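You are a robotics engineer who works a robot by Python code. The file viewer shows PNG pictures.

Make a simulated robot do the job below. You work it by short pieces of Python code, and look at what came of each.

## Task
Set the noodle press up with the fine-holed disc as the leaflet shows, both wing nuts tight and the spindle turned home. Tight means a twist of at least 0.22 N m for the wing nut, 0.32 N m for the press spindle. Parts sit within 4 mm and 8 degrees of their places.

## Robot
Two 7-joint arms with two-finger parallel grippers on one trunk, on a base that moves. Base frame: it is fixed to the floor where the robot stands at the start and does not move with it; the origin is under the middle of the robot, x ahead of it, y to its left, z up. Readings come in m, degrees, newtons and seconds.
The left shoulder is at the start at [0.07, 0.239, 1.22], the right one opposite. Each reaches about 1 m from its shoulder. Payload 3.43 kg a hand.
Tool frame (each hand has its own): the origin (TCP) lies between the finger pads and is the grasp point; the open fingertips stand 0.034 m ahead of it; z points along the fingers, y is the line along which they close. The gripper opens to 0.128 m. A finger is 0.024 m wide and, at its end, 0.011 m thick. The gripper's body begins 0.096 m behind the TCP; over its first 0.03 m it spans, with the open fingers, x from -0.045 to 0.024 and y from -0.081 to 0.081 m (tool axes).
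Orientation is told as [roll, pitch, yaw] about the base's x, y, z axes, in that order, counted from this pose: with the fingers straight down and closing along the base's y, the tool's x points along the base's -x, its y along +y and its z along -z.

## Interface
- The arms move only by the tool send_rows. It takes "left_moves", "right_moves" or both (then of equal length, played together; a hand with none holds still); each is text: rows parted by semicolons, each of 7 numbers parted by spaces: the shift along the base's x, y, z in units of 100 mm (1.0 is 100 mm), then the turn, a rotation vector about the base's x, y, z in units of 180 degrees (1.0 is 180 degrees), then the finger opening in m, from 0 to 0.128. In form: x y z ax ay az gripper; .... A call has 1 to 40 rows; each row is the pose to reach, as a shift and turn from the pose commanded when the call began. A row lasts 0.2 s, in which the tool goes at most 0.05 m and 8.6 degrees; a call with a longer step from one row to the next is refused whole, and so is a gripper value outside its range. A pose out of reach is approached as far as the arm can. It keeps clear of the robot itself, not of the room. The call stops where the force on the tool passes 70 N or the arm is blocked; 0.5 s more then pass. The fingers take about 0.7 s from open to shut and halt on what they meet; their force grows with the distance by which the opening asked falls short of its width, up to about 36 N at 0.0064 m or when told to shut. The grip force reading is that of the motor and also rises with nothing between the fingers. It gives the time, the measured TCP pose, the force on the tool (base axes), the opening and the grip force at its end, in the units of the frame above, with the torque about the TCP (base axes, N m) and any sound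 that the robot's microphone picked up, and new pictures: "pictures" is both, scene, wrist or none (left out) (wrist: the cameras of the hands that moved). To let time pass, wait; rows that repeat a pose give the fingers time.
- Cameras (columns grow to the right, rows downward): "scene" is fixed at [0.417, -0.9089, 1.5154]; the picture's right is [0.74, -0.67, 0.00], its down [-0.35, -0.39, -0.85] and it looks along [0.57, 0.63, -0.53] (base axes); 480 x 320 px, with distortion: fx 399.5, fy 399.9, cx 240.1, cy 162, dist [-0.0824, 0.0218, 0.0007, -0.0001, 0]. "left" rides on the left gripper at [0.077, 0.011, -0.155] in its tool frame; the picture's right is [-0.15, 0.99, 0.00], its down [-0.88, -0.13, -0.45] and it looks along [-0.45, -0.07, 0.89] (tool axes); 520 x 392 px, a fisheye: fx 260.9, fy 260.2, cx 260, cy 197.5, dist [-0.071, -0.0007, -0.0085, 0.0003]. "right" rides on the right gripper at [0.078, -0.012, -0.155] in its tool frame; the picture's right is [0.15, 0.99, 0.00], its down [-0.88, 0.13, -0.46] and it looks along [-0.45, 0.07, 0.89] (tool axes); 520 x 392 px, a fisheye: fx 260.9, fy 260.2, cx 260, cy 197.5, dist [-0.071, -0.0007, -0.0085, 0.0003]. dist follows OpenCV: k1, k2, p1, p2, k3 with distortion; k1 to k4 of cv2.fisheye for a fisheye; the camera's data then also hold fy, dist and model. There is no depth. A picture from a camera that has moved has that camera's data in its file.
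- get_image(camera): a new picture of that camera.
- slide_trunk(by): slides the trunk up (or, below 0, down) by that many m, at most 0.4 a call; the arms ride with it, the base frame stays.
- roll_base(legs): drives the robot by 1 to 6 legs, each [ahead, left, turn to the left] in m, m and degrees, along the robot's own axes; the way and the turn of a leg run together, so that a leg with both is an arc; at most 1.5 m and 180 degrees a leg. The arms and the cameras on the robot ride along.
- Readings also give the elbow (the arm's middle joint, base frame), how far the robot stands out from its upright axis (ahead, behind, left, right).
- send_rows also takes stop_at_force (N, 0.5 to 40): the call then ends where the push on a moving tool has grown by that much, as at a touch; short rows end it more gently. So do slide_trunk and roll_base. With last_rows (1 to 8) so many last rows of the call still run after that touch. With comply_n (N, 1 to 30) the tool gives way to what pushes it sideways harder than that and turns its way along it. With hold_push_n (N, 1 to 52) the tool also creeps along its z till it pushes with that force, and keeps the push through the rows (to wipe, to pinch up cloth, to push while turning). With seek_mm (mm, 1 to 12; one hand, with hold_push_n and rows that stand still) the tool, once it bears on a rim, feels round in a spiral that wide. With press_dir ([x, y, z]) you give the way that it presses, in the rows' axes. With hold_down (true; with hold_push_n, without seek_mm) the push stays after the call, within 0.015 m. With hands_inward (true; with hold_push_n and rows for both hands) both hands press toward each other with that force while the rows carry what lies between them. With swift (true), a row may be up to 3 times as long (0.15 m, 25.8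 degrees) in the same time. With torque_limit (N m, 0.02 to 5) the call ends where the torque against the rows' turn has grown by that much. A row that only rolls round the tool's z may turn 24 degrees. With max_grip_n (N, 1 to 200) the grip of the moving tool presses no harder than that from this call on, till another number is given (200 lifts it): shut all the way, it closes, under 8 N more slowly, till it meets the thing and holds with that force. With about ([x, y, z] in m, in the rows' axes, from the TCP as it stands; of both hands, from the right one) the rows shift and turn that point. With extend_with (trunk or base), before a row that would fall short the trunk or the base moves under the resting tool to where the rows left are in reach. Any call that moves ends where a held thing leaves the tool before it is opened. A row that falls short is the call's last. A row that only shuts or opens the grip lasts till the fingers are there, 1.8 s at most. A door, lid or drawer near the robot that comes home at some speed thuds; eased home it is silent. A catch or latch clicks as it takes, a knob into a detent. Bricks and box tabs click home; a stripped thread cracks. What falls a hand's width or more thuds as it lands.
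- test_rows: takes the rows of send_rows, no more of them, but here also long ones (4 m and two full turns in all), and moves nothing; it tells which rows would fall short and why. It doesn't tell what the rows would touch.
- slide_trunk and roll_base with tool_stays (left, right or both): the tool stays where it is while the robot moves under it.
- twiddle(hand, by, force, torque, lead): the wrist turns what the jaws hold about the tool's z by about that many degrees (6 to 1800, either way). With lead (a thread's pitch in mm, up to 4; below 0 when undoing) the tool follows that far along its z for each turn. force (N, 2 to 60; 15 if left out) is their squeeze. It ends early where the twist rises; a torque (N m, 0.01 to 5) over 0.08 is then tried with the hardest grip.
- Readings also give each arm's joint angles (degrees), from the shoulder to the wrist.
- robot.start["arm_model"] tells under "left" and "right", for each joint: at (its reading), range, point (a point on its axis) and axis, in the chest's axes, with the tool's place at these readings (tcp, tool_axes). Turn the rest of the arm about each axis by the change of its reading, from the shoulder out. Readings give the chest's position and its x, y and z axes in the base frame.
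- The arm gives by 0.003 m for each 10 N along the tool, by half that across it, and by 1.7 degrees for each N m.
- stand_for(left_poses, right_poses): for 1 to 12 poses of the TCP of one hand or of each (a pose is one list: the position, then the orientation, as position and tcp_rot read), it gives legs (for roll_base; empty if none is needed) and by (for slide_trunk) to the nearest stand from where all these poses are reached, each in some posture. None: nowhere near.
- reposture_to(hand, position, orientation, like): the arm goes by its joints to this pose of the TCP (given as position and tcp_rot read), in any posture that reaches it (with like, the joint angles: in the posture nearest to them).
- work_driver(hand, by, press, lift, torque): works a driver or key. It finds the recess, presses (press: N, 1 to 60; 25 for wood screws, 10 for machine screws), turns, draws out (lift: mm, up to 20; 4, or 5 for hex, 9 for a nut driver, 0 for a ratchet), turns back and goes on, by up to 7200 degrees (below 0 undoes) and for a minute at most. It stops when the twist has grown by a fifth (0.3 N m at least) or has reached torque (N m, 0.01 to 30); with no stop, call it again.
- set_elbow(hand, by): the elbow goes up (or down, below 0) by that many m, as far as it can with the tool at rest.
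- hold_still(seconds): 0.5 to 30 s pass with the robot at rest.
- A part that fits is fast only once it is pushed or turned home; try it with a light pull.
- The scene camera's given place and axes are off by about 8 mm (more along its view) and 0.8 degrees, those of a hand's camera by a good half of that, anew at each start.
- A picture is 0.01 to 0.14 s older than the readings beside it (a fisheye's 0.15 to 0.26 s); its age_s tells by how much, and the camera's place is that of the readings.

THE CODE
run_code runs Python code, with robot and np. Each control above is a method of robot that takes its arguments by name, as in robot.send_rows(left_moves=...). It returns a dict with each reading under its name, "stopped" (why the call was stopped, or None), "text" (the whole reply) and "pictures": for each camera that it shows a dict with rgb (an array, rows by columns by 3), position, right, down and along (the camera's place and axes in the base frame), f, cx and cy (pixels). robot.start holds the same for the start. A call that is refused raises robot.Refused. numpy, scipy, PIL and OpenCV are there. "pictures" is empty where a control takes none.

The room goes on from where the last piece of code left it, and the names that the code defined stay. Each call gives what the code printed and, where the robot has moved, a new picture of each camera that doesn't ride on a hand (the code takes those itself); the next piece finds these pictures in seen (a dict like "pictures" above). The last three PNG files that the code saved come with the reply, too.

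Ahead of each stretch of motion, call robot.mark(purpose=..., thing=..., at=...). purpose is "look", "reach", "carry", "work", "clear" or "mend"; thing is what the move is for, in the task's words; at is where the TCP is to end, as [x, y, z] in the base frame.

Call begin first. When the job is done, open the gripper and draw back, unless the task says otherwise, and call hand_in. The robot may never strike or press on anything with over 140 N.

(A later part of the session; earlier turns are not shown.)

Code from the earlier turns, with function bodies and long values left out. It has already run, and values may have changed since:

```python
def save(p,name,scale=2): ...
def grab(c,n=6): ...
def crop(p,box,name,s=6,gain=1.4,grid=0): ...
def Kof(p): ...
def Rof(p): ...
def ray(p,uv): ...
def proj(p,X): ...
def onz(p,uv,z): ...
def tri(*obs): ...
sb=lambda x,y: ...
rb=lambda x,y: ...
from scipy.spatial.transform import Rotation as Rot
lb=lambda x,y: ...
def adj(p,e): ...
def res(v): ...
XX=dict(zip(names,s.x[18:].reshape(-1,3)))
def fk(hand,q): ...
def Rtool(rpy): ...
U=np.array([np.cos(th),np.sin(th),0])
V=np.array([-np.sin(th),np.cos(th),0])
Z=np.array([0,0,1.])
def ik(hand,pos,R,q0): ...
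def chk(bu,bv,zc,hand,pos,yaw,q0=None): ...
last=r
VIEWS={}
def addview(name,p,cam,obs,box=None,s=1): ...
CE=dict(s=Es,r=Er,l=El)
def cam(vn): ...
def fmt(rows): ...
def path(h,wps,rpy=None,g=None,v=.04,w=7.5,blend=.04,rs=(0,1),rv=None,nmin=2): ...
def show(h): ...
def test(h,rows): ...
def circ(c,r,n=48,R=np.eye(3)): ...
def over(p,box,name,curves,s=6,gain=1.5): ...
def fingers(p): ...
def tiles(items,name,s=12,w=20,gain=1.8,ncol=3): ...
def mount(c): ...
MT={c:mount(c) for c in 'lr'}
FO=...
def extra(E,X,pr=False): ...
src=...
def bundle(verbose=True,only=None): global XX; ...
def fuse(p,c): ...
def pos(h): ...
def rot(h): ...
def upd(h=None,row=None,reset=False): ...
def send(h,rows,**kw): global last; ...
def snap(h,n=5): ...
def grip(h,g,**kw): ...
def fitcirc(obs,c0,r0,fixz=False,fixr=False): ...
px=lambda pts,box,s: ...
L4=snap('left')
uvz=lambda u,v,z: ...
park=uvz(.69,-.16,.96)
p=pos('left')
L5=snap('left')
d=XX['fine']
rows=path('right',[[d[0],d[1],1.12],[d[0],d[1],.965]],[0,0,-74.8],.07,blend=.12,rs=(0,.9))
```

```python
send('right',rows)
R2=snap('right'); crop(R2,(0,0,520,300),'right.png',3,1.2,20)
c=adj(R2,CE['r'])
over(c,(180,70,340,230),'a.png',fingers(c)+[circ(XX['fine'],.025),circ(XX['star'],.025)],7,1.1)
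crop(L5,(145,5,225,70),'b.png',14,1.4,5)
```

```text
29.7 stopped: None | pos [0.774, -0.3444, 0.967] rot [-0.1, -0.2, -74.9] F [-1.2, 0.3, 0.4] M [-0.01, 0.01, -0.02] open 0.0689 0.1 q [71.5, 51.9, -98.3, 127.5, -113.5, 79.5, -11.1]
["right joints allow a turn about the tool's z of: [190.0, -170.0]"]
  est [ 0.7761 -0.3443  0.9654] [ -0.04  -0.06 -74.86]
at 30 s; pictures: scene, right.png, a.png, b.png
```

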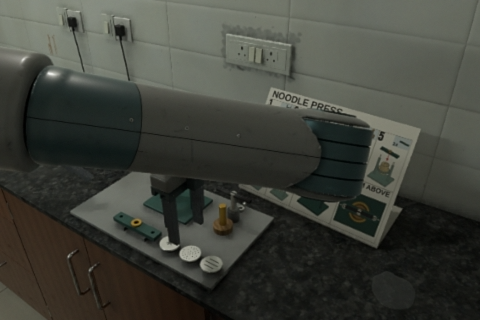

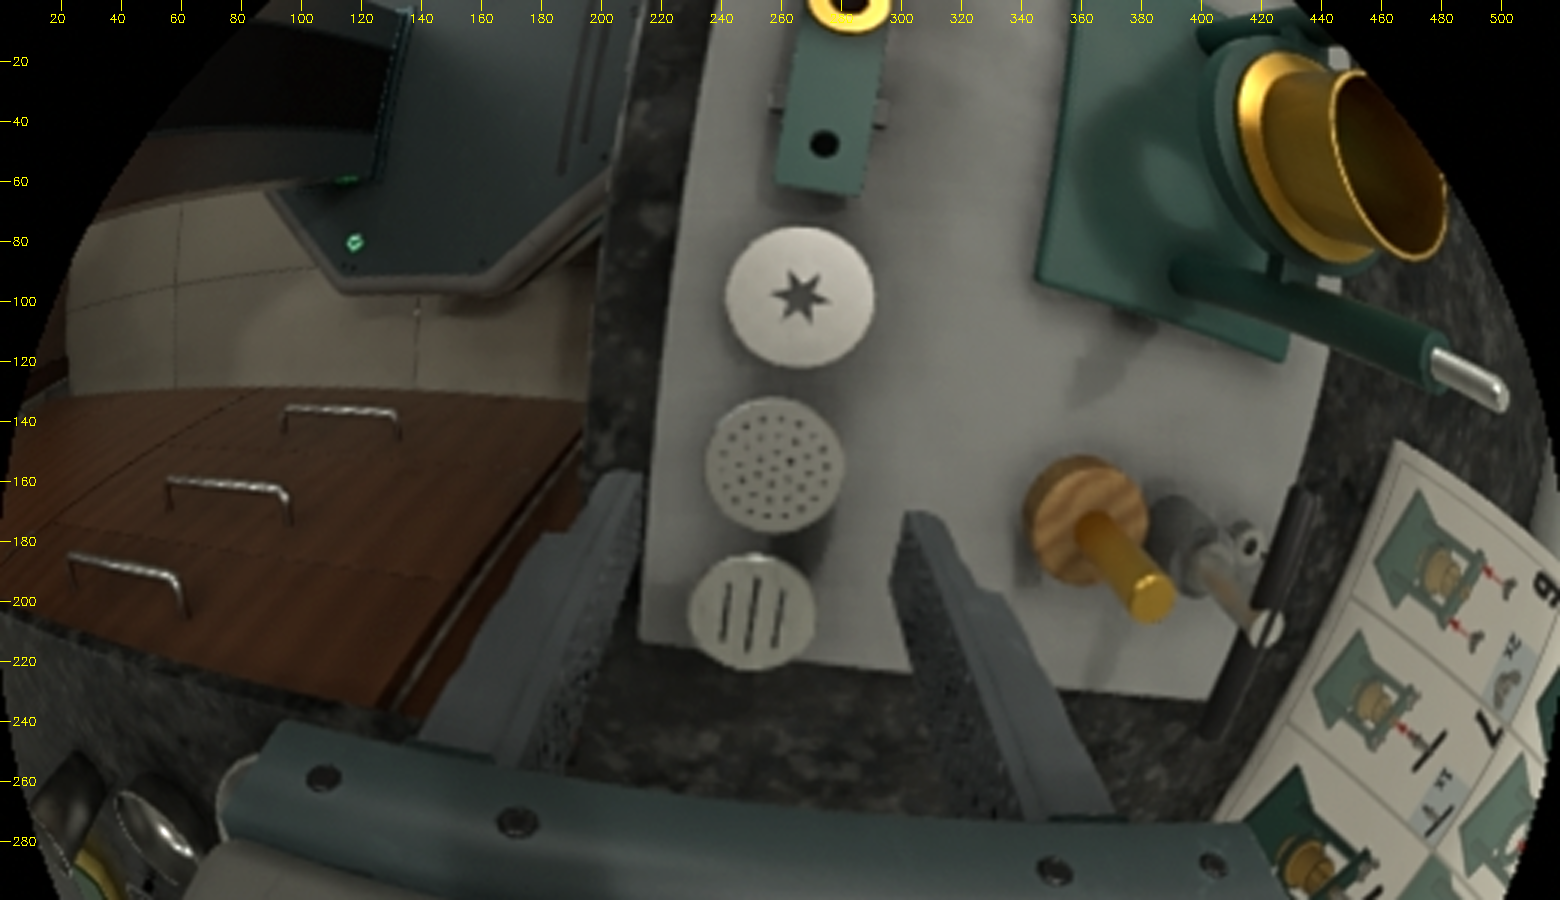

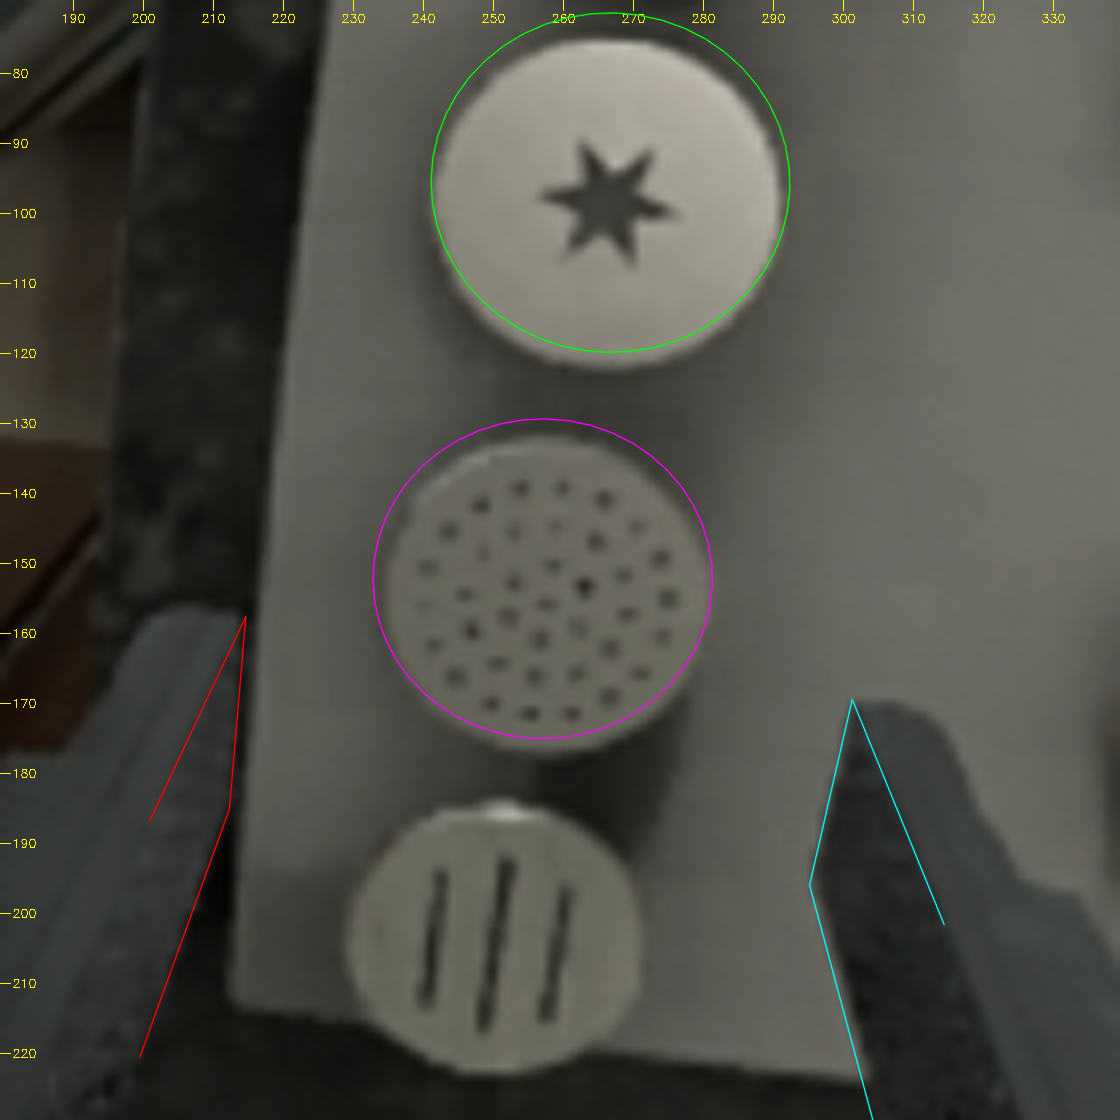

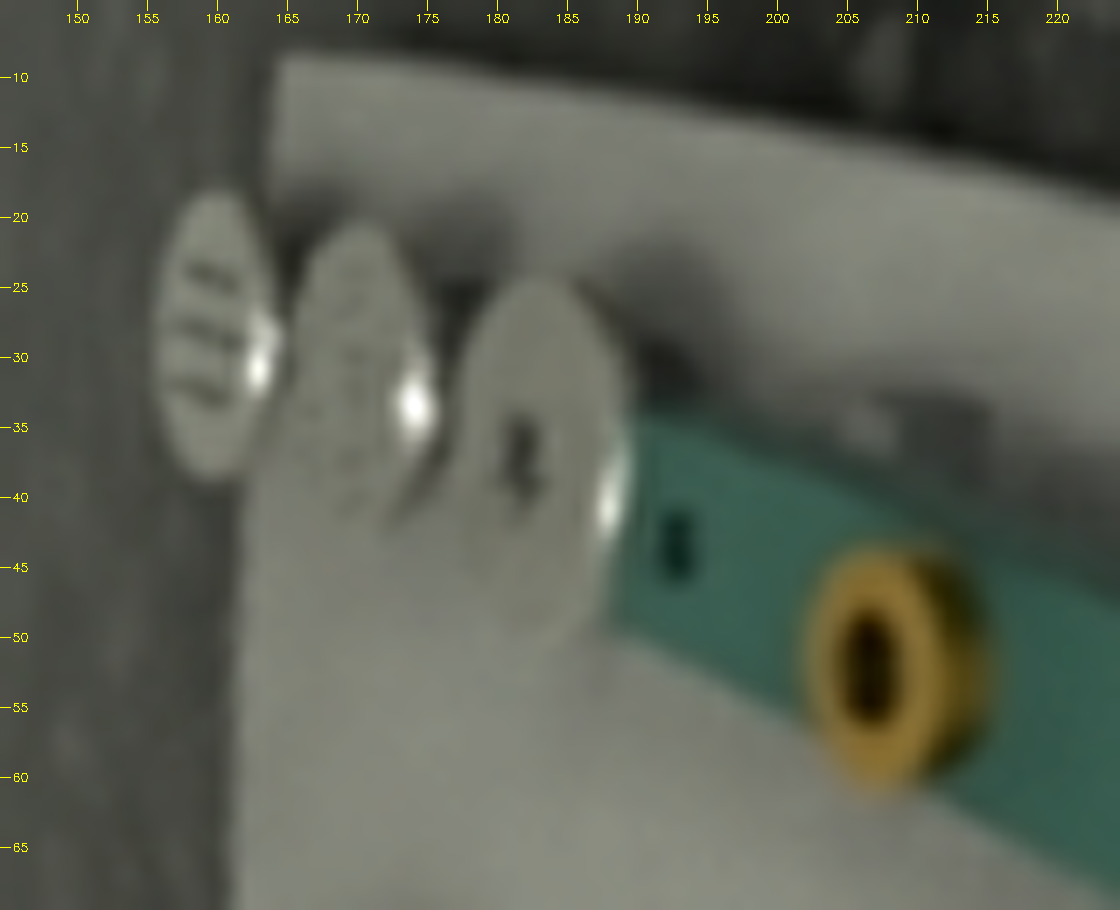

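```python
addview('R2',R2,'r',dict(bhR=(824.5,143.5),bFR=(1041,280),bBR=(1283,363),plT=(1152,598),tipR=(1497,397),nutR=(1250,545),spT=(1267,628)),(0,0),3)
addview('R2',R2,'r',dict(star=(609,204),fine=(546,603),slot=(494,945),tFR=(227,1006)),(180,70),7)
for sx,sy,q in [(1,-1,(246,614)),(1,1,(851,700)),(-1,1,(808,885))]: FO.append(('r',sx,sy,.07,px(q,(180,70),7)))
bundle(only=['tipL','tipR','bFL','bBR','fine','star','tFL','bush','nutL','nutR','plT']); extra(CE,XX,True)
c=cam('R2')
dc=fitcirc([(c,px([(385,595),(709,597),(546,755),(660,712),(432,710)],(180,70),7))],XX['fine'],.025,True)
dc=fitcirc([(c,px([(435,203),(782,205),(608,369),(610,39)],(180,70),7))],XX['star'],.025,True)
bt=fitcirc([(c,px([(1329,120),(1337,185),(1368,240),(1410,261),(1440,240),(1448,200),(1350,69),(1336,80)],(0,0),3))],[.871,-.157,.975],.028,fixr=True)
over(cam('L5'),(105,100,205,200),'a.png',[circ(bt[:3],.028),XX['tipL'],XX['tipR']],10)
```

```text
S rms 0.27 {} [ 0.1 -0.  -0.   0.1 -0.2 -0.3]
R0 rms 0.18 {} [-0.5  0.4 -0.9  0.   0.1 -0. ]
L0 rms 0.27 {} [ 1.1  1.2 -0.4 -0.2 -0.5 -0.3]
R1 rms 0.25 {'bBR': array([-0.9, -0.1])} [ 0.7  0.6  0.6 -0.3  0.5  0.8]
L1 rms 0.33 {'barrelT': array([-0.2, -0.9]), 'tipL': array([ 0.9, -0.1])} [ 0.2  1.   0.5 -1.  -0.2 -1.1]
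L2 rms 0.25 {} [-0.8 -0.8 -0.2  0.6 -2.6  1. ]
L3 rms 0.31 {} [ 0.5 -0.4 -0.9  1.6  1.   0.1]
L4 rms 0.22 {} [-0.4 -0.4  0.1 -0.1  0.5 -0.4]
L5 rms 0.37 {'tBL': array([0.9, 0. ])} [ 0.5  0.3  0.  -0.6  1.1 -0.1]
R2 rms 0.49 {'bFR': array([-1.3,  0.2]), 'tipR': array([ 1.3, -1. ])} [ 0.  -1.1 -0.6  0.4  0.3 -0. ]
s [ 7.4 -2.2 -1.3  3.5 -4.7 -8. ] [2.4 2.6 2.4 2.9 2.7 2.4]
r [  1.4  -2.1  -4.6 -10.4   8.2  -0.3] [0.5 0.5 0.7 2.  2.1 1.6]
l [ 3.7 -3.5 -3.4 -8.2 -1.5 -3.3] [0.4 0.4 0.6 1.4 1.6 1.4]
tipL [ 0.8565 -0.105   1.0245] uv 0.799 -0.3259 [0.5 0.4 0.6]
tipR [ 0.8856 -0.2096  1.0246] uv 0.7996 -0.4345 [0.5 0.4 0.6]
bFL [ 0.7944 -0.1029  0.8588] uv 0.7396 -0.3076 [0.5 0.4 0.7]
bBR [ 0.9466 -0.2132  0.8587] uv 0.8576 -0.4539 [0.6 0.6 0.8]
fine [ 0.7777 -0.3457  0.8662] uv 0.6598 -0.5375 [0.6 0.6 0.8]
star [ 0.7619 -0.2869  0.8664] uv 0.66 -0.4767 [0.5 0.5 0.8]
tFL [0.6331 0.0109 0.8474] uv 0.6138 -0.1555 [0.6 0.5 0.7]
bush [ 0.7321 -0.1831  0.8791] uv 0.6585 -0.3686 [0.5 0.5 0.7]
nutL [ 0.8804 -0.0144  0.8592] uv 0.8458 -0.2447 [0.7 0.6 0.9]
nutR [ 0.9802 -0.2897  0.8592] uv 0.8699 -0.5366 [0.8 0.6 0.9]
plT [ 0.8977 -0.3164  0.9231] uv 0.7834 -0.5407 [0.6 0.5 0.8]
l 1 -1 0.128 [-0.1  0.2]
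l -1 -1 0.128 [ 0.3 -0.4]
l 1 1 0.128 [0.1 1. ]
l -1 -1 0.09 [ 1.1 -0.4]
l 1 1 0.09 [-1.1  0.2]
r 1 -1 0.128 [0.3 0.5]
r 1 1 0.128 [-0.5 -0.4]
r -1 1 0.128 [-0.5 -0.3]
r 1 -1 0.07 [-0.4  0.8]
r 1 1 0.07 [0.4 0.6]
r -1 1 0.07 [ 0.6 -0.6]
circle [ 0.7783 -0.3465  0.8662  0.0241] rms px 0.01
circle [ 0.7618 -0.2872  0.8664  0.0244] rms px 0.03
circle [ 0.8678 -0.1625  0.9786  0.028 ] rms px 1.15
at 30 s; pictures: a.png
```

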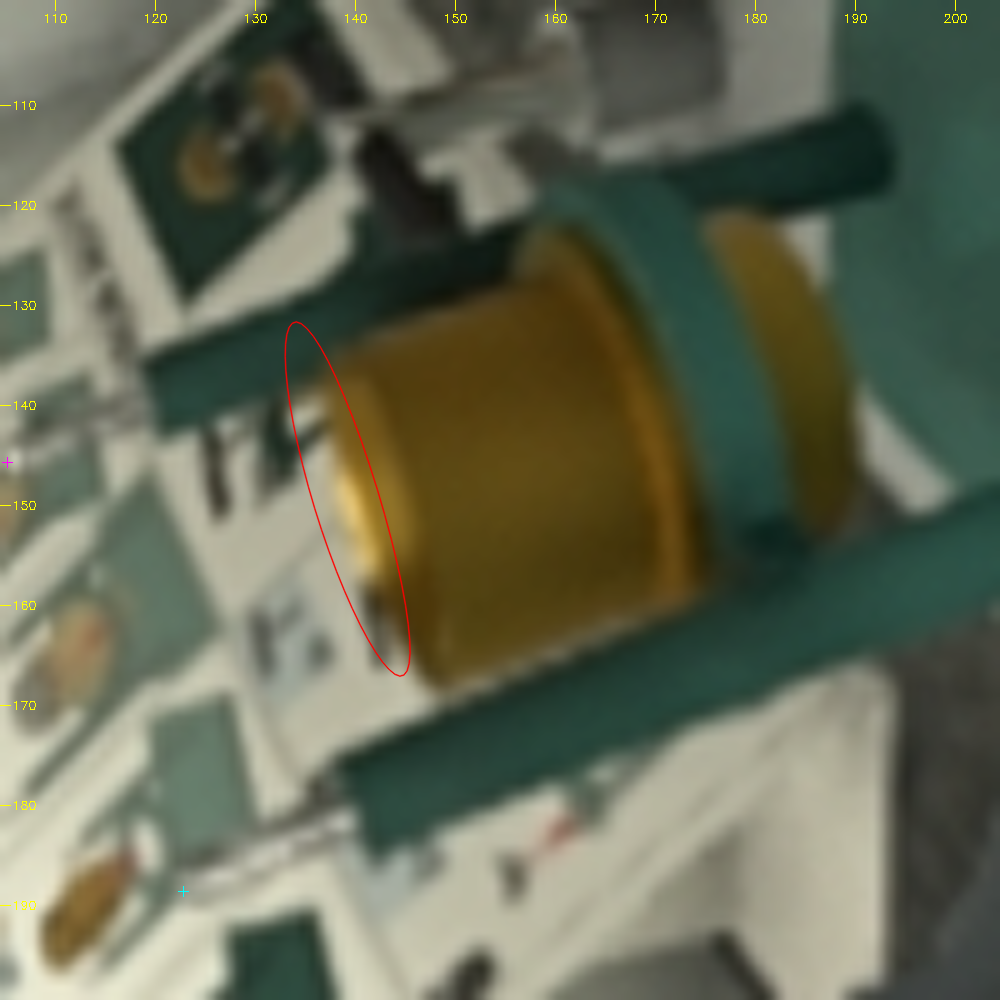

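```python
def adj(p,e):
    q=dict(p); R=Rof(p); q['position']=p['position']+R@e[:3]; R2=R@Rot.from_rotvec(e[3:6]).as_matrix()
    q['right'],q['down'],q['along']=R2.T
    if len(e)>6: q['f']=p['f']*(1+e[6]);q['fy']=p['fy']*(1+e[6]);q['cx']=p['cx']+e[7]*p['f'];q['cy']=p['cy']+e[8]*p['f']
    return q
for k in CE: CE[k]=np.r_[CE[k],0,0,0]
src=src.replace('18','27').replace('reshape(3,6)','reshape(3,9)').replace('[.008]*3]','[.008]*3,.005,.003,.003]').replace('[.005]*3]','[.005]*3,.005,.003,.003]')
exec(src)
bundle(only=['tipL','tipR','bFL','bBR','fine','star','tFL','bush','bhL','bhR','nutL','nutR','plT','barrelT']); extra(CE,XX,True)
c=cam('R2')
dc=fitcirc([(c,px([(385,595),(709,597),(546,755),(660,712),(432,710)],(180,70),7))],XX['fine'],.025,True)
bt=fitcirc([(c,px([(1329,120),(1337,185),(1368,240),(1410,261),(1440,240),(1448,200),(1350,69),(1336,80)],(0,0),3)),(cam('L5'),px([(335,352),(445,690),(417,500),(338,510)],(105,100),10))],[.871,-.157,.975],.028)
```

```text
S rms 0.27 {} [ 0.1 -0.   0.   0.1 -0.2 -0.3]
R0 rms 0.18 {} [-0.7  0.3 -0.9  0.   0.   0. ]
L0 rms 0.27 {} [ 1.   1.   0.2 -0.1 -0.2 -0.3]
R1 rms 0.25 {'bBR': array([-0.9, -0.1])} [ 0.6  0.6  0.5 -0.2  0.3  0.7]
L1 rms 0.33 {'barrelT': array([-0.2, -0.9]), 'tipL': array([ 0.8, -0.1])} [ 0.2  0.9  0.8 -1.  -0.  -1. ]
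L2 rms 0.25 {} [-0.8 -0.8 -0.2  0.4 -2.6  1.1]
L3 rms 0.31 {} [ 0.5 -0.3 -1.   1.6  1.1  0.1]
L4 rms 0.23 {} [-0.4 -0.4  0.2 -0.1  0.3 -0.5]
L5 rms 0.36 {'tBL': array([0.8, 0. ])} [ 0.6  0.4 -0.  -0.6  1.1 -0.2]
R2 rms 0.46 {'bFR': array([-1.3,  0.2]), 'tipR': array([ 1., -1.])} [ 0.  -1.  -0.6  0.3  0.2 -0. ]
s [ 7.6 -2.1  0.2  3.4 -4.5 -8.  -1.9  0.3  0.3] [2.5 2.7 4.4 3.8 3.6 2.4 4.2 2.8 2.8]
r [ 1.4 -2.2 -4.6 -9.5  5.8 -0.8 -0.2 -2.6 -1.3] [0.6 0.5 1.  2.8 3.1 1.7 2.9 2.4 2.4]
l [ 3.5 -3.7 -3.  -7.7  0.2 -3.  -1.9  0.9 -1.3] [0.4 0.4 0.7 2.5 2.6 1.5 1.9 2.1 2. ]
tipL [ 0.8566 -0.105   1.0245] uv 0.7991 -0.3259 [0.5 0.4 0.6]
tipR [ 0.8857 -0.2096  1.0245] uv 0.7997 -0.4345 [0.5 0.4 0.6]
bFL [ 0.7944 -0.1028  0.8588] uv 0.7396 -0.3075 [0.5 0.4 0.7]
bBR [ 0.9467 -0.2132  0.8587] uv 0.8577 -0.454 [0.7 0.6 0.8]
fine [ 0.7777 -0.3458  0.8663] uv 0.6598 -0.5376 [0.6 0.6 0.8]
star [ 0.7619 -0.287   0.8665] uv 0.66 -0.4767 [0.5 0.6 0.8]
tFL [0.633  0.011  0.8475] uv 0.6138 -0.1554 [0.6 0.5 0.8]
bush [ 0.7321 -0.183   0.8791] uv 0.6585 -0.3686 [0.5 0.5 0.7]
bhL [ 0.7176 -0.131   0.8731] uv 0.6582 -0.3146 [0.5 0.4 0.7]
bhR [ 0.7467 -0.2356  0.873 ] uv 0.6588 -0.4232 [0.5 0.5 0.7]
nutL [ 0.8804 -0.0142  0.8592] uv 0.8459 -0.2445 [0.7 0.6 0.9]
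nutR [ 0.9803 -0.2897  0.8592] uv 0.8701 -0.5366 [0.8 0.7 0.9]
plT [ 0.8978 -0.3164  0.9232] uv 0.7835 -0.5407 [0.6 0.6 0.8]
barrelT [ 0.7863 -0.035   0.9186] uv 0.7496 -0.2399 [0.5 0.5 0.9]
l 1 -1 0.128 [-0.1  0.2]
l -1 -1 0.128 [ 0.3 -0.4]
l 1 1 0.128 [0.1 0.9]
l -1 -1 0.09 [ 1.1 -0.4]
l 1 1 0.09 [-1.1  0.2]
r 1 -1 0.128 [0.3 0.4]
r 1 1 0.128 [-0.5 -0.4]
r -1 1 0.128 [-0.5 -0.3]
r 1 -1 0.07 [-0.4  0.8]
r 1 1 0.07 [0.4 0.6]
r -1 1 0.07 [ 0.6 -0.6]
circle [ 0.7783 -0.3466  0.8663  0.0241] rms px 0.01
circle [ 0.8719 -0.159   0.9741  0.0291] rms px 1.3
at 30 s; pictures: none, as the robot has not moved
```

```python
send('right',path('right',[[.778,-.3462,.93],[.778,-.3462,.8952]],[0,0,-74.8],.064,v=.025))
R3=snap('right'); c=adj(R3,CE['r'])
over(c,(170,70,350,250),'a.png',fingers(c)+[circ([.778,-.3462,.8663],.0243),circ(XX['star'],.0243)],6,1.2)
q=cam('L5'); q['rgb']=grab('left')['rgb']
over(q,(135,0,215,65),'b.png',fingers(c),14)
```

```text
31.0 stopped: None | pos [0.7774, -0.3468, 0.8966] rot [-0.1, 0.0, -74.9] F [-0.5, 0.7, 0.5] M [0.0, 0.01, -0.04] open 0.0631 0.1 q [65.7, 50.1, -101.6, 121.0, -120.3, 73.2, -12.8]
["right joints allow a turn about the tool's z of: [220.0, -170.0]"]
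  est [ 0.7777 -0.3462  0.8957] [ -0.03  -0.   -74.87]
at 31 s; pictures: scene, a.png, b.png
```

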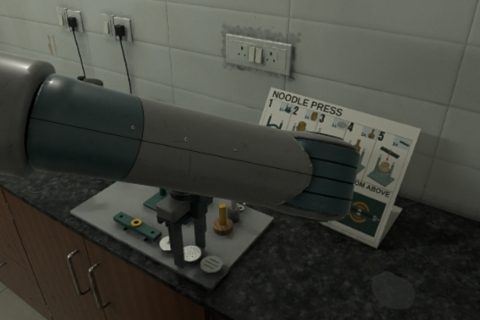

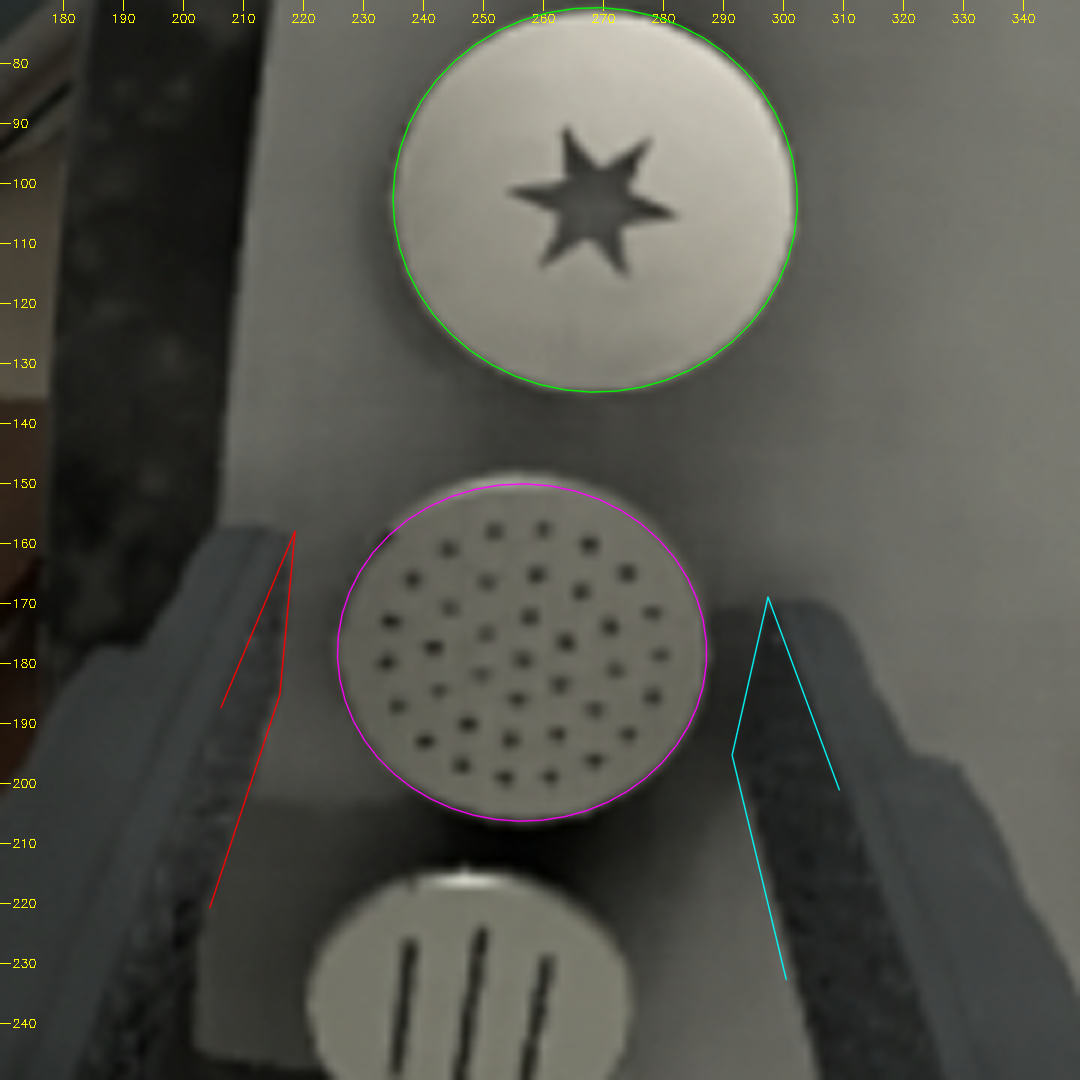

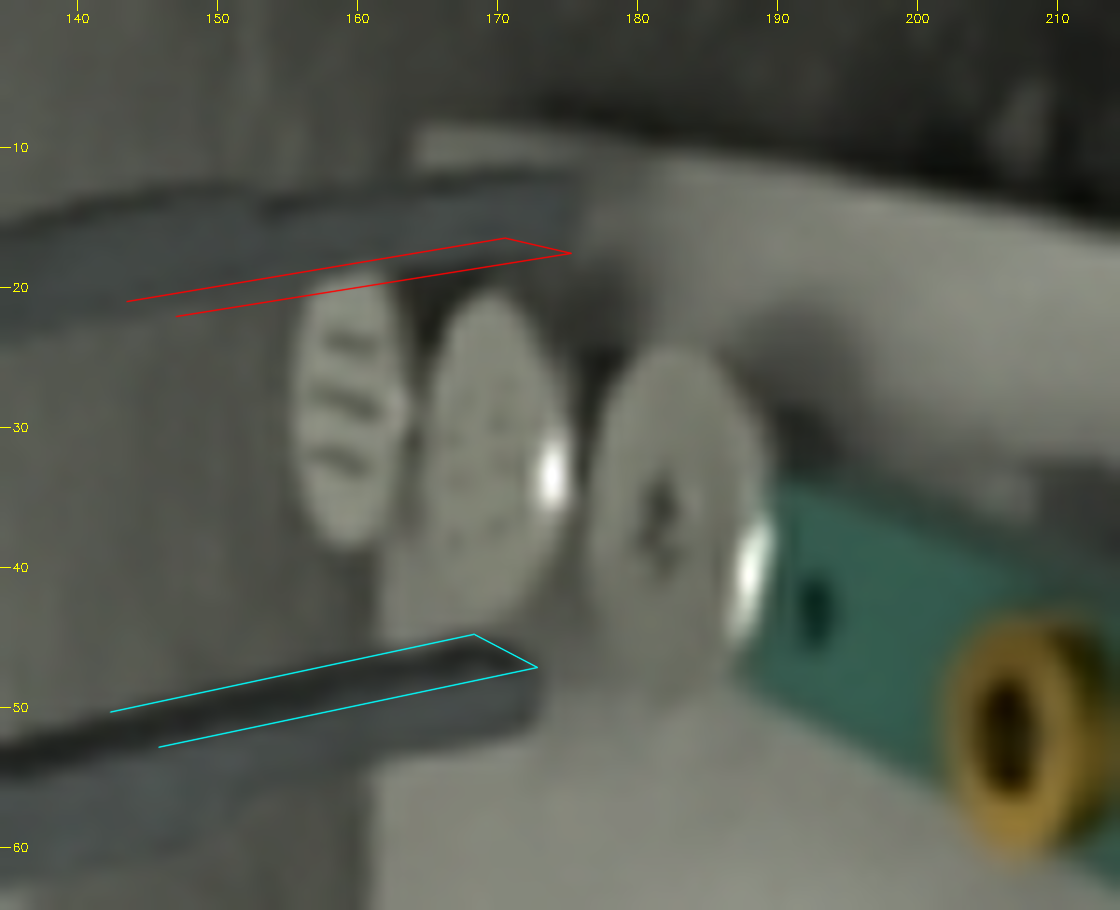

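```python
addview('R3',R3,'r',dict(star=(594,203),fine=(523,660),tFR=(192,1049)),(170,70),6)
grip('right',0,max_grip_n=13)
if .044<last['right_opening']<.051:
    robot.mark(purpose="carry",thing="fine-holed disc",at=[.8712,-.1573,1.009])
    p=pos('right')
    rows=path('right',[[p[0],p[1],.99],uvz(.70,-.40,1.045),[.8712,-.1573,1.045],[.8712,-.1573,1.016]],[0,0,-74.8],v=.03,blend=.05)
    send('right',rows)
def lview():
    q=cam('L5'); q['rgb']=grab('left')['rgb']; return q
R4=snap('right'); c=adj(R4,CE['r'])
BT=np.array([.8712,-.1573,.974])
over(c,(160,40,360,270),'a.png',fingers(c)+[circ(pos('right')-[0,0,.0294],.0243),circ(BT,.028),XX['tipL'],XX['tipR']],5,1.3)
over(lview(),(95,105,195,205),'b.png',fingers(c)+[circ(BT,.028)],10)
```

```text
32.8 stopped: None | pos [0.7766, -0.3461, 0.8972] rot [-0.1, 0.2, -74.9] F [0.5, -1.0, 0.2] M [-0.01, 0.01, 0.01] open 0.0487 9.6 q [65.6, 50.2, -101.5, 120.8, -120.2, 73.1, -13.1]
['left_mean force: [0.02, -0.07, -0.08]', 'right_mean force: [0.11, 0.0, 0.16]', "right joints allow a turn about the tool's z of: [220.0, -170.0]"]
  est [ 0.7775 -0.3461  0.8961] [ -0.04   0.03 -74.92]
36.4 stopped: None | pos [0.8696, -0.1568, 1.0158] rot [-0.1, 0.2, -74.4] F [-0.3, 0.0, 0.0] M [-0.03, 0.0, 0.0] open 0.0487 10.7 q [78.7, 26.4, -93.1, 100.6, -101.6, 83.8, -15.3]
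["right joints allow a turn about the tool's z of: [190.0, -150.0]"]
  est [ 0.8707 -0.1569  1.0161] [ -0.01   0.11 -74.69]
at 36 s; pictures: scene, a.png, b.png
```

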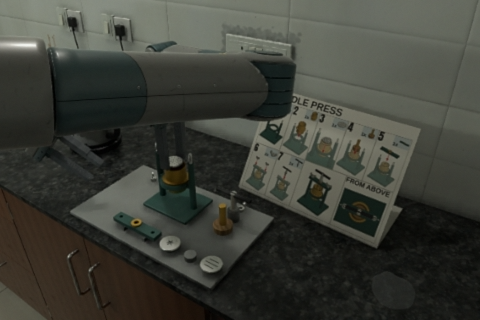

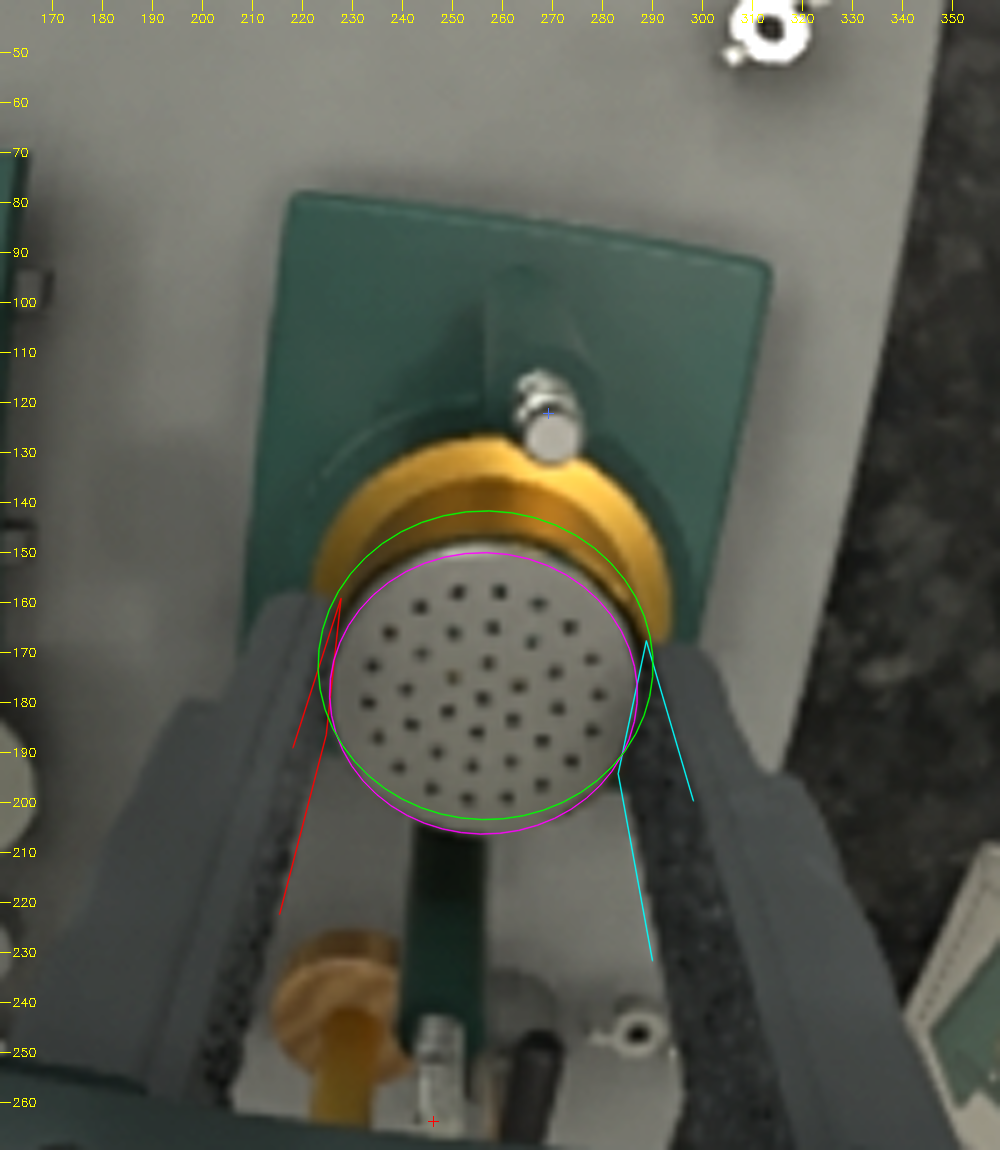

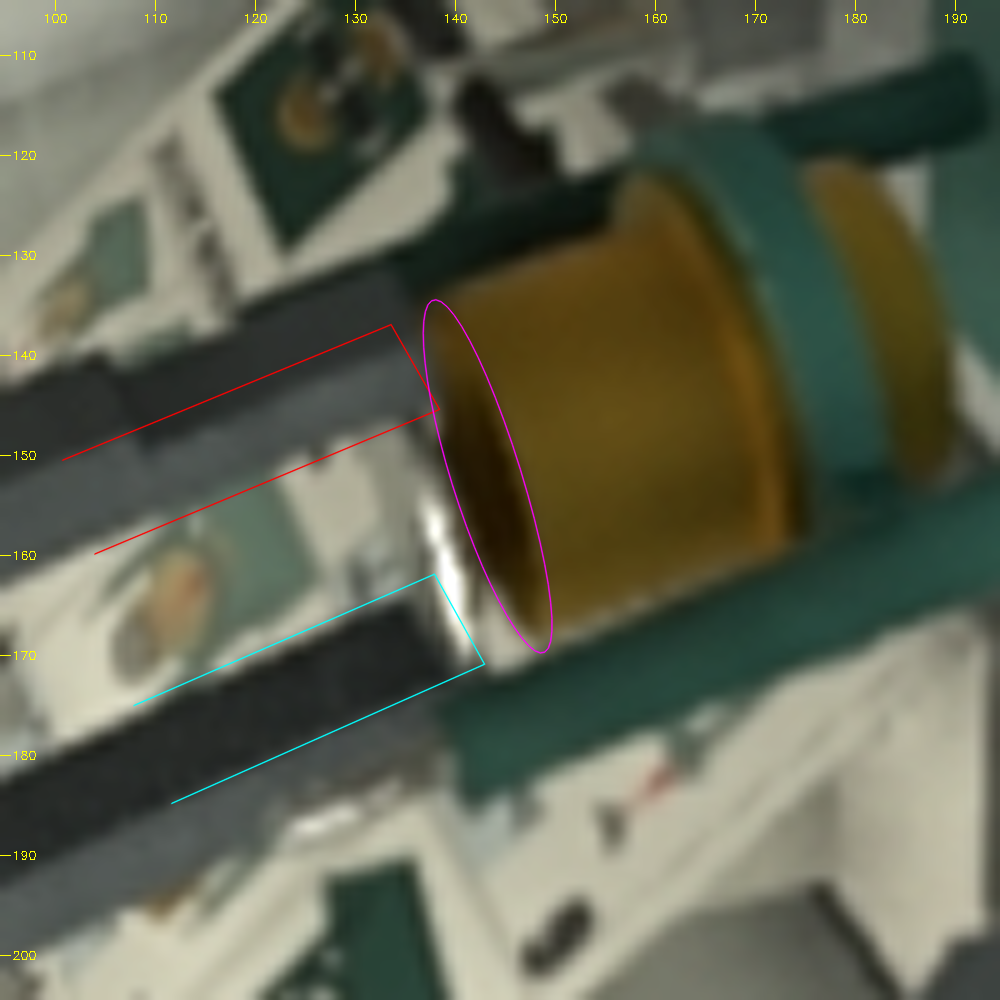

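```python
addview('R4',R4,'r',dict(bFL=(293,192),bBL=(773,263),tipL=(551,438),nutL=(771,29),nutR=(638,1034)),(160,40),5)
c=adj(R4,CE['r'])
for n,o in VIEWS['R4'][2].items(): print(n,o-proj(c,XX[n]),(onz(c,o,XX[n][2])-XX[n])@np.array([U,V]).T)
crop(R4,(0,0,520,300),'right.png',3,1.3,20)
crop(R4,(210,108,305,215),'a.png',11,1.5,5)
bundle(only=['tipL','tipR','bFL','bBR','bush','bhL','bhR','nutL','nutR','plT'])
```

```text
bFL [1.4175 1.0307] [ 0.0019 -0.0012]
bBL [0.7246 0.9783] [ 0.0011 -0.001 ]
tipL [0.4781 4.9576] [ 0.0008 -0.0029]
nutL [1.3008 2.4129] [ 0.0021 -0.0029]
nutR [-0.1793  1.2013] [ 0.0002 -0.0024]
S rms 0.28 {'nutL': array([ 0.1, -0.9])} [ 0.1 -0.  -0.   0.1 -0.1 -0.3]
R0 rms 0.18 {} [-0.7 -0.  -0.7  0.1  0.   0.3]
L0 rms 0.28 {} [ 1.1  1.1  0.  -0.1 -0.1 -0.4]
R1 rms 0.27 {'bBR': array([-0.9, -0.1])} [0.6 0.3 0.2 0.2 0.3 1.1]
L1 rms 0.32 {'barrelT': array([-0.2, -0.9])} [ 0.   1.1  0.6 -0.9 -0.2 -1. ]
L2 rms 0.32 {'nutL': array([-1.2, -0.1])} [-1.1 -0.9 -0.4  0.3 -2.7  1.1]
L3 rms 0.34 {} [ 0.3 -0.3 -1.1  1.1  1.1  0.2]
L4 rms 0.22 {} [-0.6 -0.6  0.2  0.3 -0.2 -0.4]
L5 rms 0.35 {'tBL': array([ 0.9, -0.1])} [ 0.5  0.4  0.1 -0.3  0.7  0. ]
R2 rms 0.42 {'bFR': array([-1.2,  0.2]), 'tipR': array([ 1.1, -0.4])} [ 0.1 -0.8 -0.3  0.3  0.2  0.6]
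R3 rms 0.2 {} [ 0.1  0.2 -0.2 -0.5  0.  -0.2]
R4 rms 0.35 {} [-0.3 -1.3 -0.4  1.  -0.3 -1.3]
s [ 7.  -2.1 -0.4  3.4 -3.6 -8.  -1.9  0.2  0.4] [2.5 2.7 4.4 3.8 3.6 2.3 4.2 2.8 2.8]
r [  1.5  -2.7  -5.2 -10.5   5.4  -1.3   0.   -2.2  -2.5] [0.5 0.4 0.9 2.6 2.9 1.6 2.7 2.3 2.3]
l [ 3.4 -3.9 -3.3 -9.1  1.2 -2.3 -1.6  1.8 -1.1] [0.4 0.4 0.7 2.4 2.6 1.4 1.9 2.1 2. ]
tipL [ 0.8568 -0.1057  1.0249] uv 0.7991 -0.3266 [0.4 0.4 0.6]
tipR [ 0.8856 -0.2101  1.0249] uv 0.7996 -0.4349 [0.4 0.4 0.6]
bFL [ 0.7948 -0.1028  0.8587] uv 0.74 -0.3076 [0.4 0.4 0.7]
bBR [ 0.947  -0.2135  0.8586] uv 0.8579 -0.4543 [0.6 0.5 0.7]
bush [ 0.7324 -0.1832  0.8791] uv 0.6587 -0.3688 [0.4 0.5 0.7]
bhL [ 0.7179 -0.1312  0.873 ] uv 0.6583 -0.3148 [0.4 0.4 0.7]
bhR [ 0.7469 -0.2358  0.873 ] uv 0.6589 -0.4234 [0.4 0.5 0.7]
nutL [ 0.8813 -0.0147  0.8594] uv 0.8466 -0.2453 [0.6 0.5 0.8]
nutR [ 0.9803 -0.2902  0.8594] uv 0.8699 -0.5371 [0.7 0.6 0.8]
plT [ 0.8979 -0.3166  0.9234] uv 0.7835 -0.541 [0.6 0.5 0.8]
at 36 s; pictures: right.png, a.png
```

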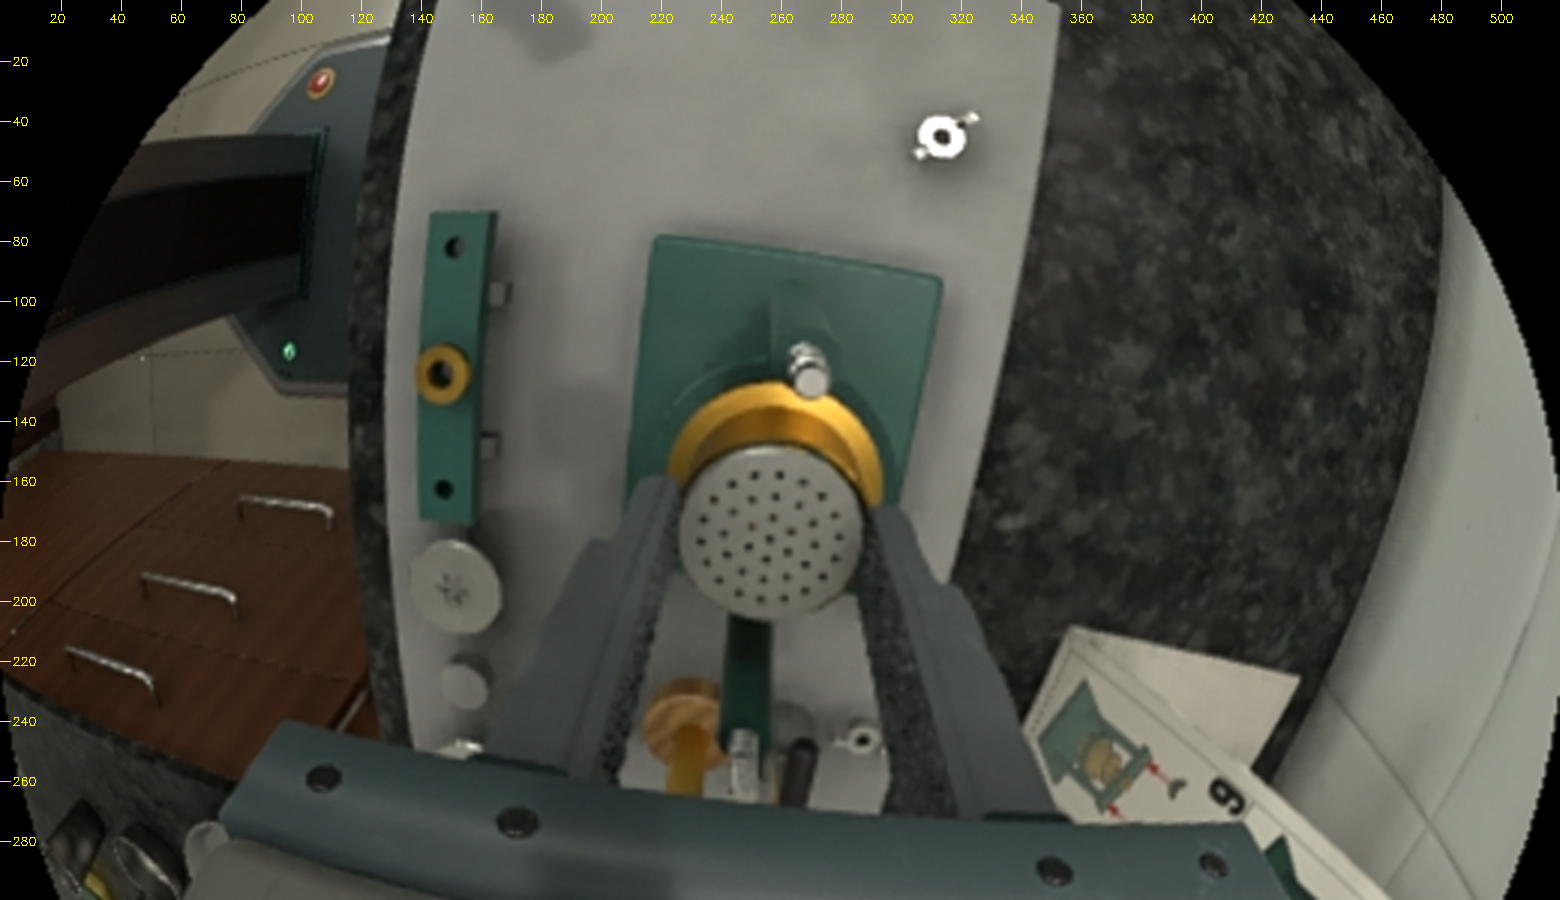

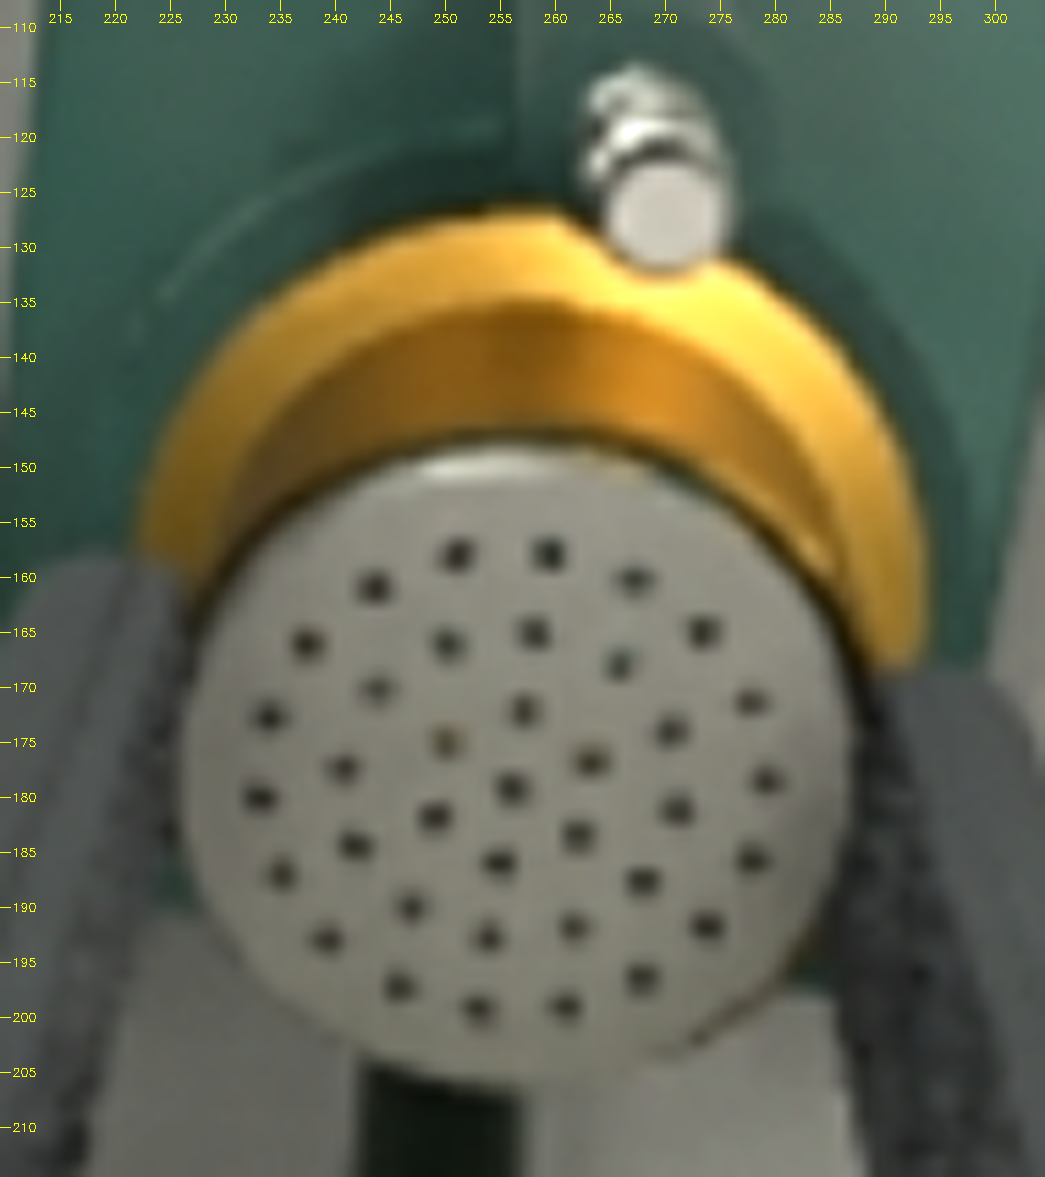

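```python
addview('R4',R4,'r',dict(bhL=(455,247),bhR=(444,489),bush=(441,374),star=(453,591)),(0,0),3)
src=src.replace("else .0006","else .001"); exec(src)
bundle(only=['tipL','tipR','bFL','bBR','bush','bhL','bhR','nutL','nutR','plT','fine'])
def tcpof(c,h='r'):
    m=adj(MT[h],CE[h]); R=Rof(c)@Rof(m).T; return c['position']-R@m['position']
c=cam('R4'); t=tcpof(c); print('tcp',t,pos('right'),'R3 tcp',tcpof(cam('R3')))
B=(210,108)
fitcirc([(c,px([(132,540),(160,430),(250,305),(380,228),(510,205),(800,318),(880,420),(925,560),(926,640)],B,11))],[.871,-.157,.937],.035,True)
fitcirc([(c,px([(215,540),(255,445),(350,345),(520,298),(700,345),(790,440),(835,540)],B,11))],[.871,-.157,.940],.028,True)
fitcirc([(c,px([(215,560),(320,475),(520,425),(700,470),(830,580)],B,11))],[.871,-.157,.974],.026,True)
dz=XX['fine'][2]-tcpof(cam('R3'))[2]; print(dz,onz(c,px([(512,788)],B,11),t[2]+dz))
```

```text
S rms 0.28 {'nutL': array([ 0.1, -0.8])} [ 0.3 -0.1  0.   0.1 -0.1 -0.3]
R0 rms 0.19 {} [-0.7  0.1 -0.8  0.1  0.   0.4]
L0 rms 0.29 {} [ 1.   1.   0.1  0.  -0.2 -0.4]
R1 rms 0.27 {'bBR': array([-0.9, -0.1])} [0.6 0.3 0.2 0.1 0.4 1.1]
L1 rms 0.32 {'barrelT': array([-0.3, -0.9])} [-0.1  0.9  0.6 -0.8 -0.3 -0.9]
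L2 rms 0.31 {'nutL': array([-1.1, -0. ])} [-1.6 -1.4 -0.5 -0.3 -1.9  1.2]
L3 rms 0.33 {} [ 0.2 -0.7 -1.6  0.6  1.   0. ]
L4 rms 0.21 {} [-0.8 -0.9  0.2  0.   0.1 -0.4]
L5 rms 0.34 {'tBL': array([ 0.8, -0. ])} [ 0.9  0.4 -0.1  0.2  0.4 -0.2]
R2 rms 0.39 {'bFR': array([-1.1,  0.3]), 'tipR': array([ 1. , -0.4])} [ 0.1 -1.2 -0.6 -0.3  0.1  0.5]
R3 rms 0.2 {} [ 0.   0.  -0.4 -0.3 -0.  -0.2]
R4 rms 0.28 {} [-0.4 -1.7 -0.6  0.5 -0.  -1.3]
s [ 6.7 -1.7  0.3  3.3 -3.6 -7.9 -1.6  0.2  0.4] [2.6 2.7 4.5 3.8 3.6 2.4 4.2 2.8 2.8]
r [ 1.5 -2.4 -4.8 -9.7  5.7 -1.3  0.6 -2.  -2.1] [0.5 0.4 1.  2.6 2.8 1.6 2.7 2.3 2.3]
l [ 3.4 -4.  -2.3 -9.7  1.4 -2.4 -2.2  1.7 -0.9] [0.4 0.4 0.8 2.4 2.6 1.5 2.  2.1 2. ]
tipL [ 0.8569 -0.1058  1.0243] uv 0.7991 -0.3267 [0.5 0.5 0.7]
tipR [ 0.8857 -0.2101  1.0243] uv 0.7996 -0.435 [0.5 0.5 0.7]
bFL [ 0.7949 -0.1028  0.8582] uv 0.7401 -0.3076 [0.5 0.5 0.9]
bBR [ 0.947  -0.2135  0.8582] uv 0.8579 -0.4543 [0.7 0.6 0.9]
bush [ 0.7326 -0.1833  0.8785] uv 0.6589 -0.3689 [0.5 0.5 0.8]
bhL [ 0.718  -0.1313  0.8725] uv 0.6585 -0.315 [0.5 0.5 0.8]
bhR [ 0.7469 -0.2357  0.8725] uv 0.659 -0.4233 [0.5 0.5 0.8]
nutL [ 0.8814 -0.0147  0.8589] uv 0.8467 -0.2452 [0.6 0.6 0.9]
nutR [ 0.9803 -0.2901  0.8589] uv 0.87 -0.5369 [0.8 0.7 0.9]
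plT [ 0.898  -0.3166  0.9229] uv 0.7836 -0.5409 [0.7 0.6 0.9]
fine [ 0.778  -0.3461  0.8662] uv 0.66 -0.538 [0.6 0.6 0.9]
tcp [ 0.8696 -0.1553  1.0158] [ 0.8707 -0.1569  1.0161] R3 tcp [ 0.7777 -0.346   0.8961]
circle [ 0.8714 -0.1577  0.937   0.0353] rms px 0.34
circle [ 0.8711 -0.157   0.94    0.0273] rms px 0.15
circle [ 0.8718 -0.1601  0.974   0.029 ] rms px 0.02
-0.029901107188377574 [ 0.8696 -0.1553  0.9859]
at 36 s; pictures: none, as the robot has not moved
```

```python
send('right',path('right',[pos('right')+[.0017,-.0024,-.007]],v=.005))
R5=snap('right'); c=adj(R5,CE['r'])
over(c,(210,100,305,215),'a.png',[circ(np.r_[pos('right')[:2],.937],.0353)],10,1.5)
crop(lview(),(95,105,195,205),'b.png',10)
```

```text
37.1 stopped: None | pos [0.872, -0.1585, 1.0108] rot [0.0, 0.3, -74.4] F [0.8, 1.1, 3.3] M [-0.02, 0.03, 0.01] open 0.0487 11.1 q [78.3, 26.6, -93.2, 100.2, -102.1, 83.3, -15.7]
["right joints allow a turn about the tool's z of: [190.0, -150.0]"]
  est [ 0.8721 -0.1592  1.0097] [  0.     0.18 -74.58]
at 37 s; pictures: scene, a.png, b.png
```

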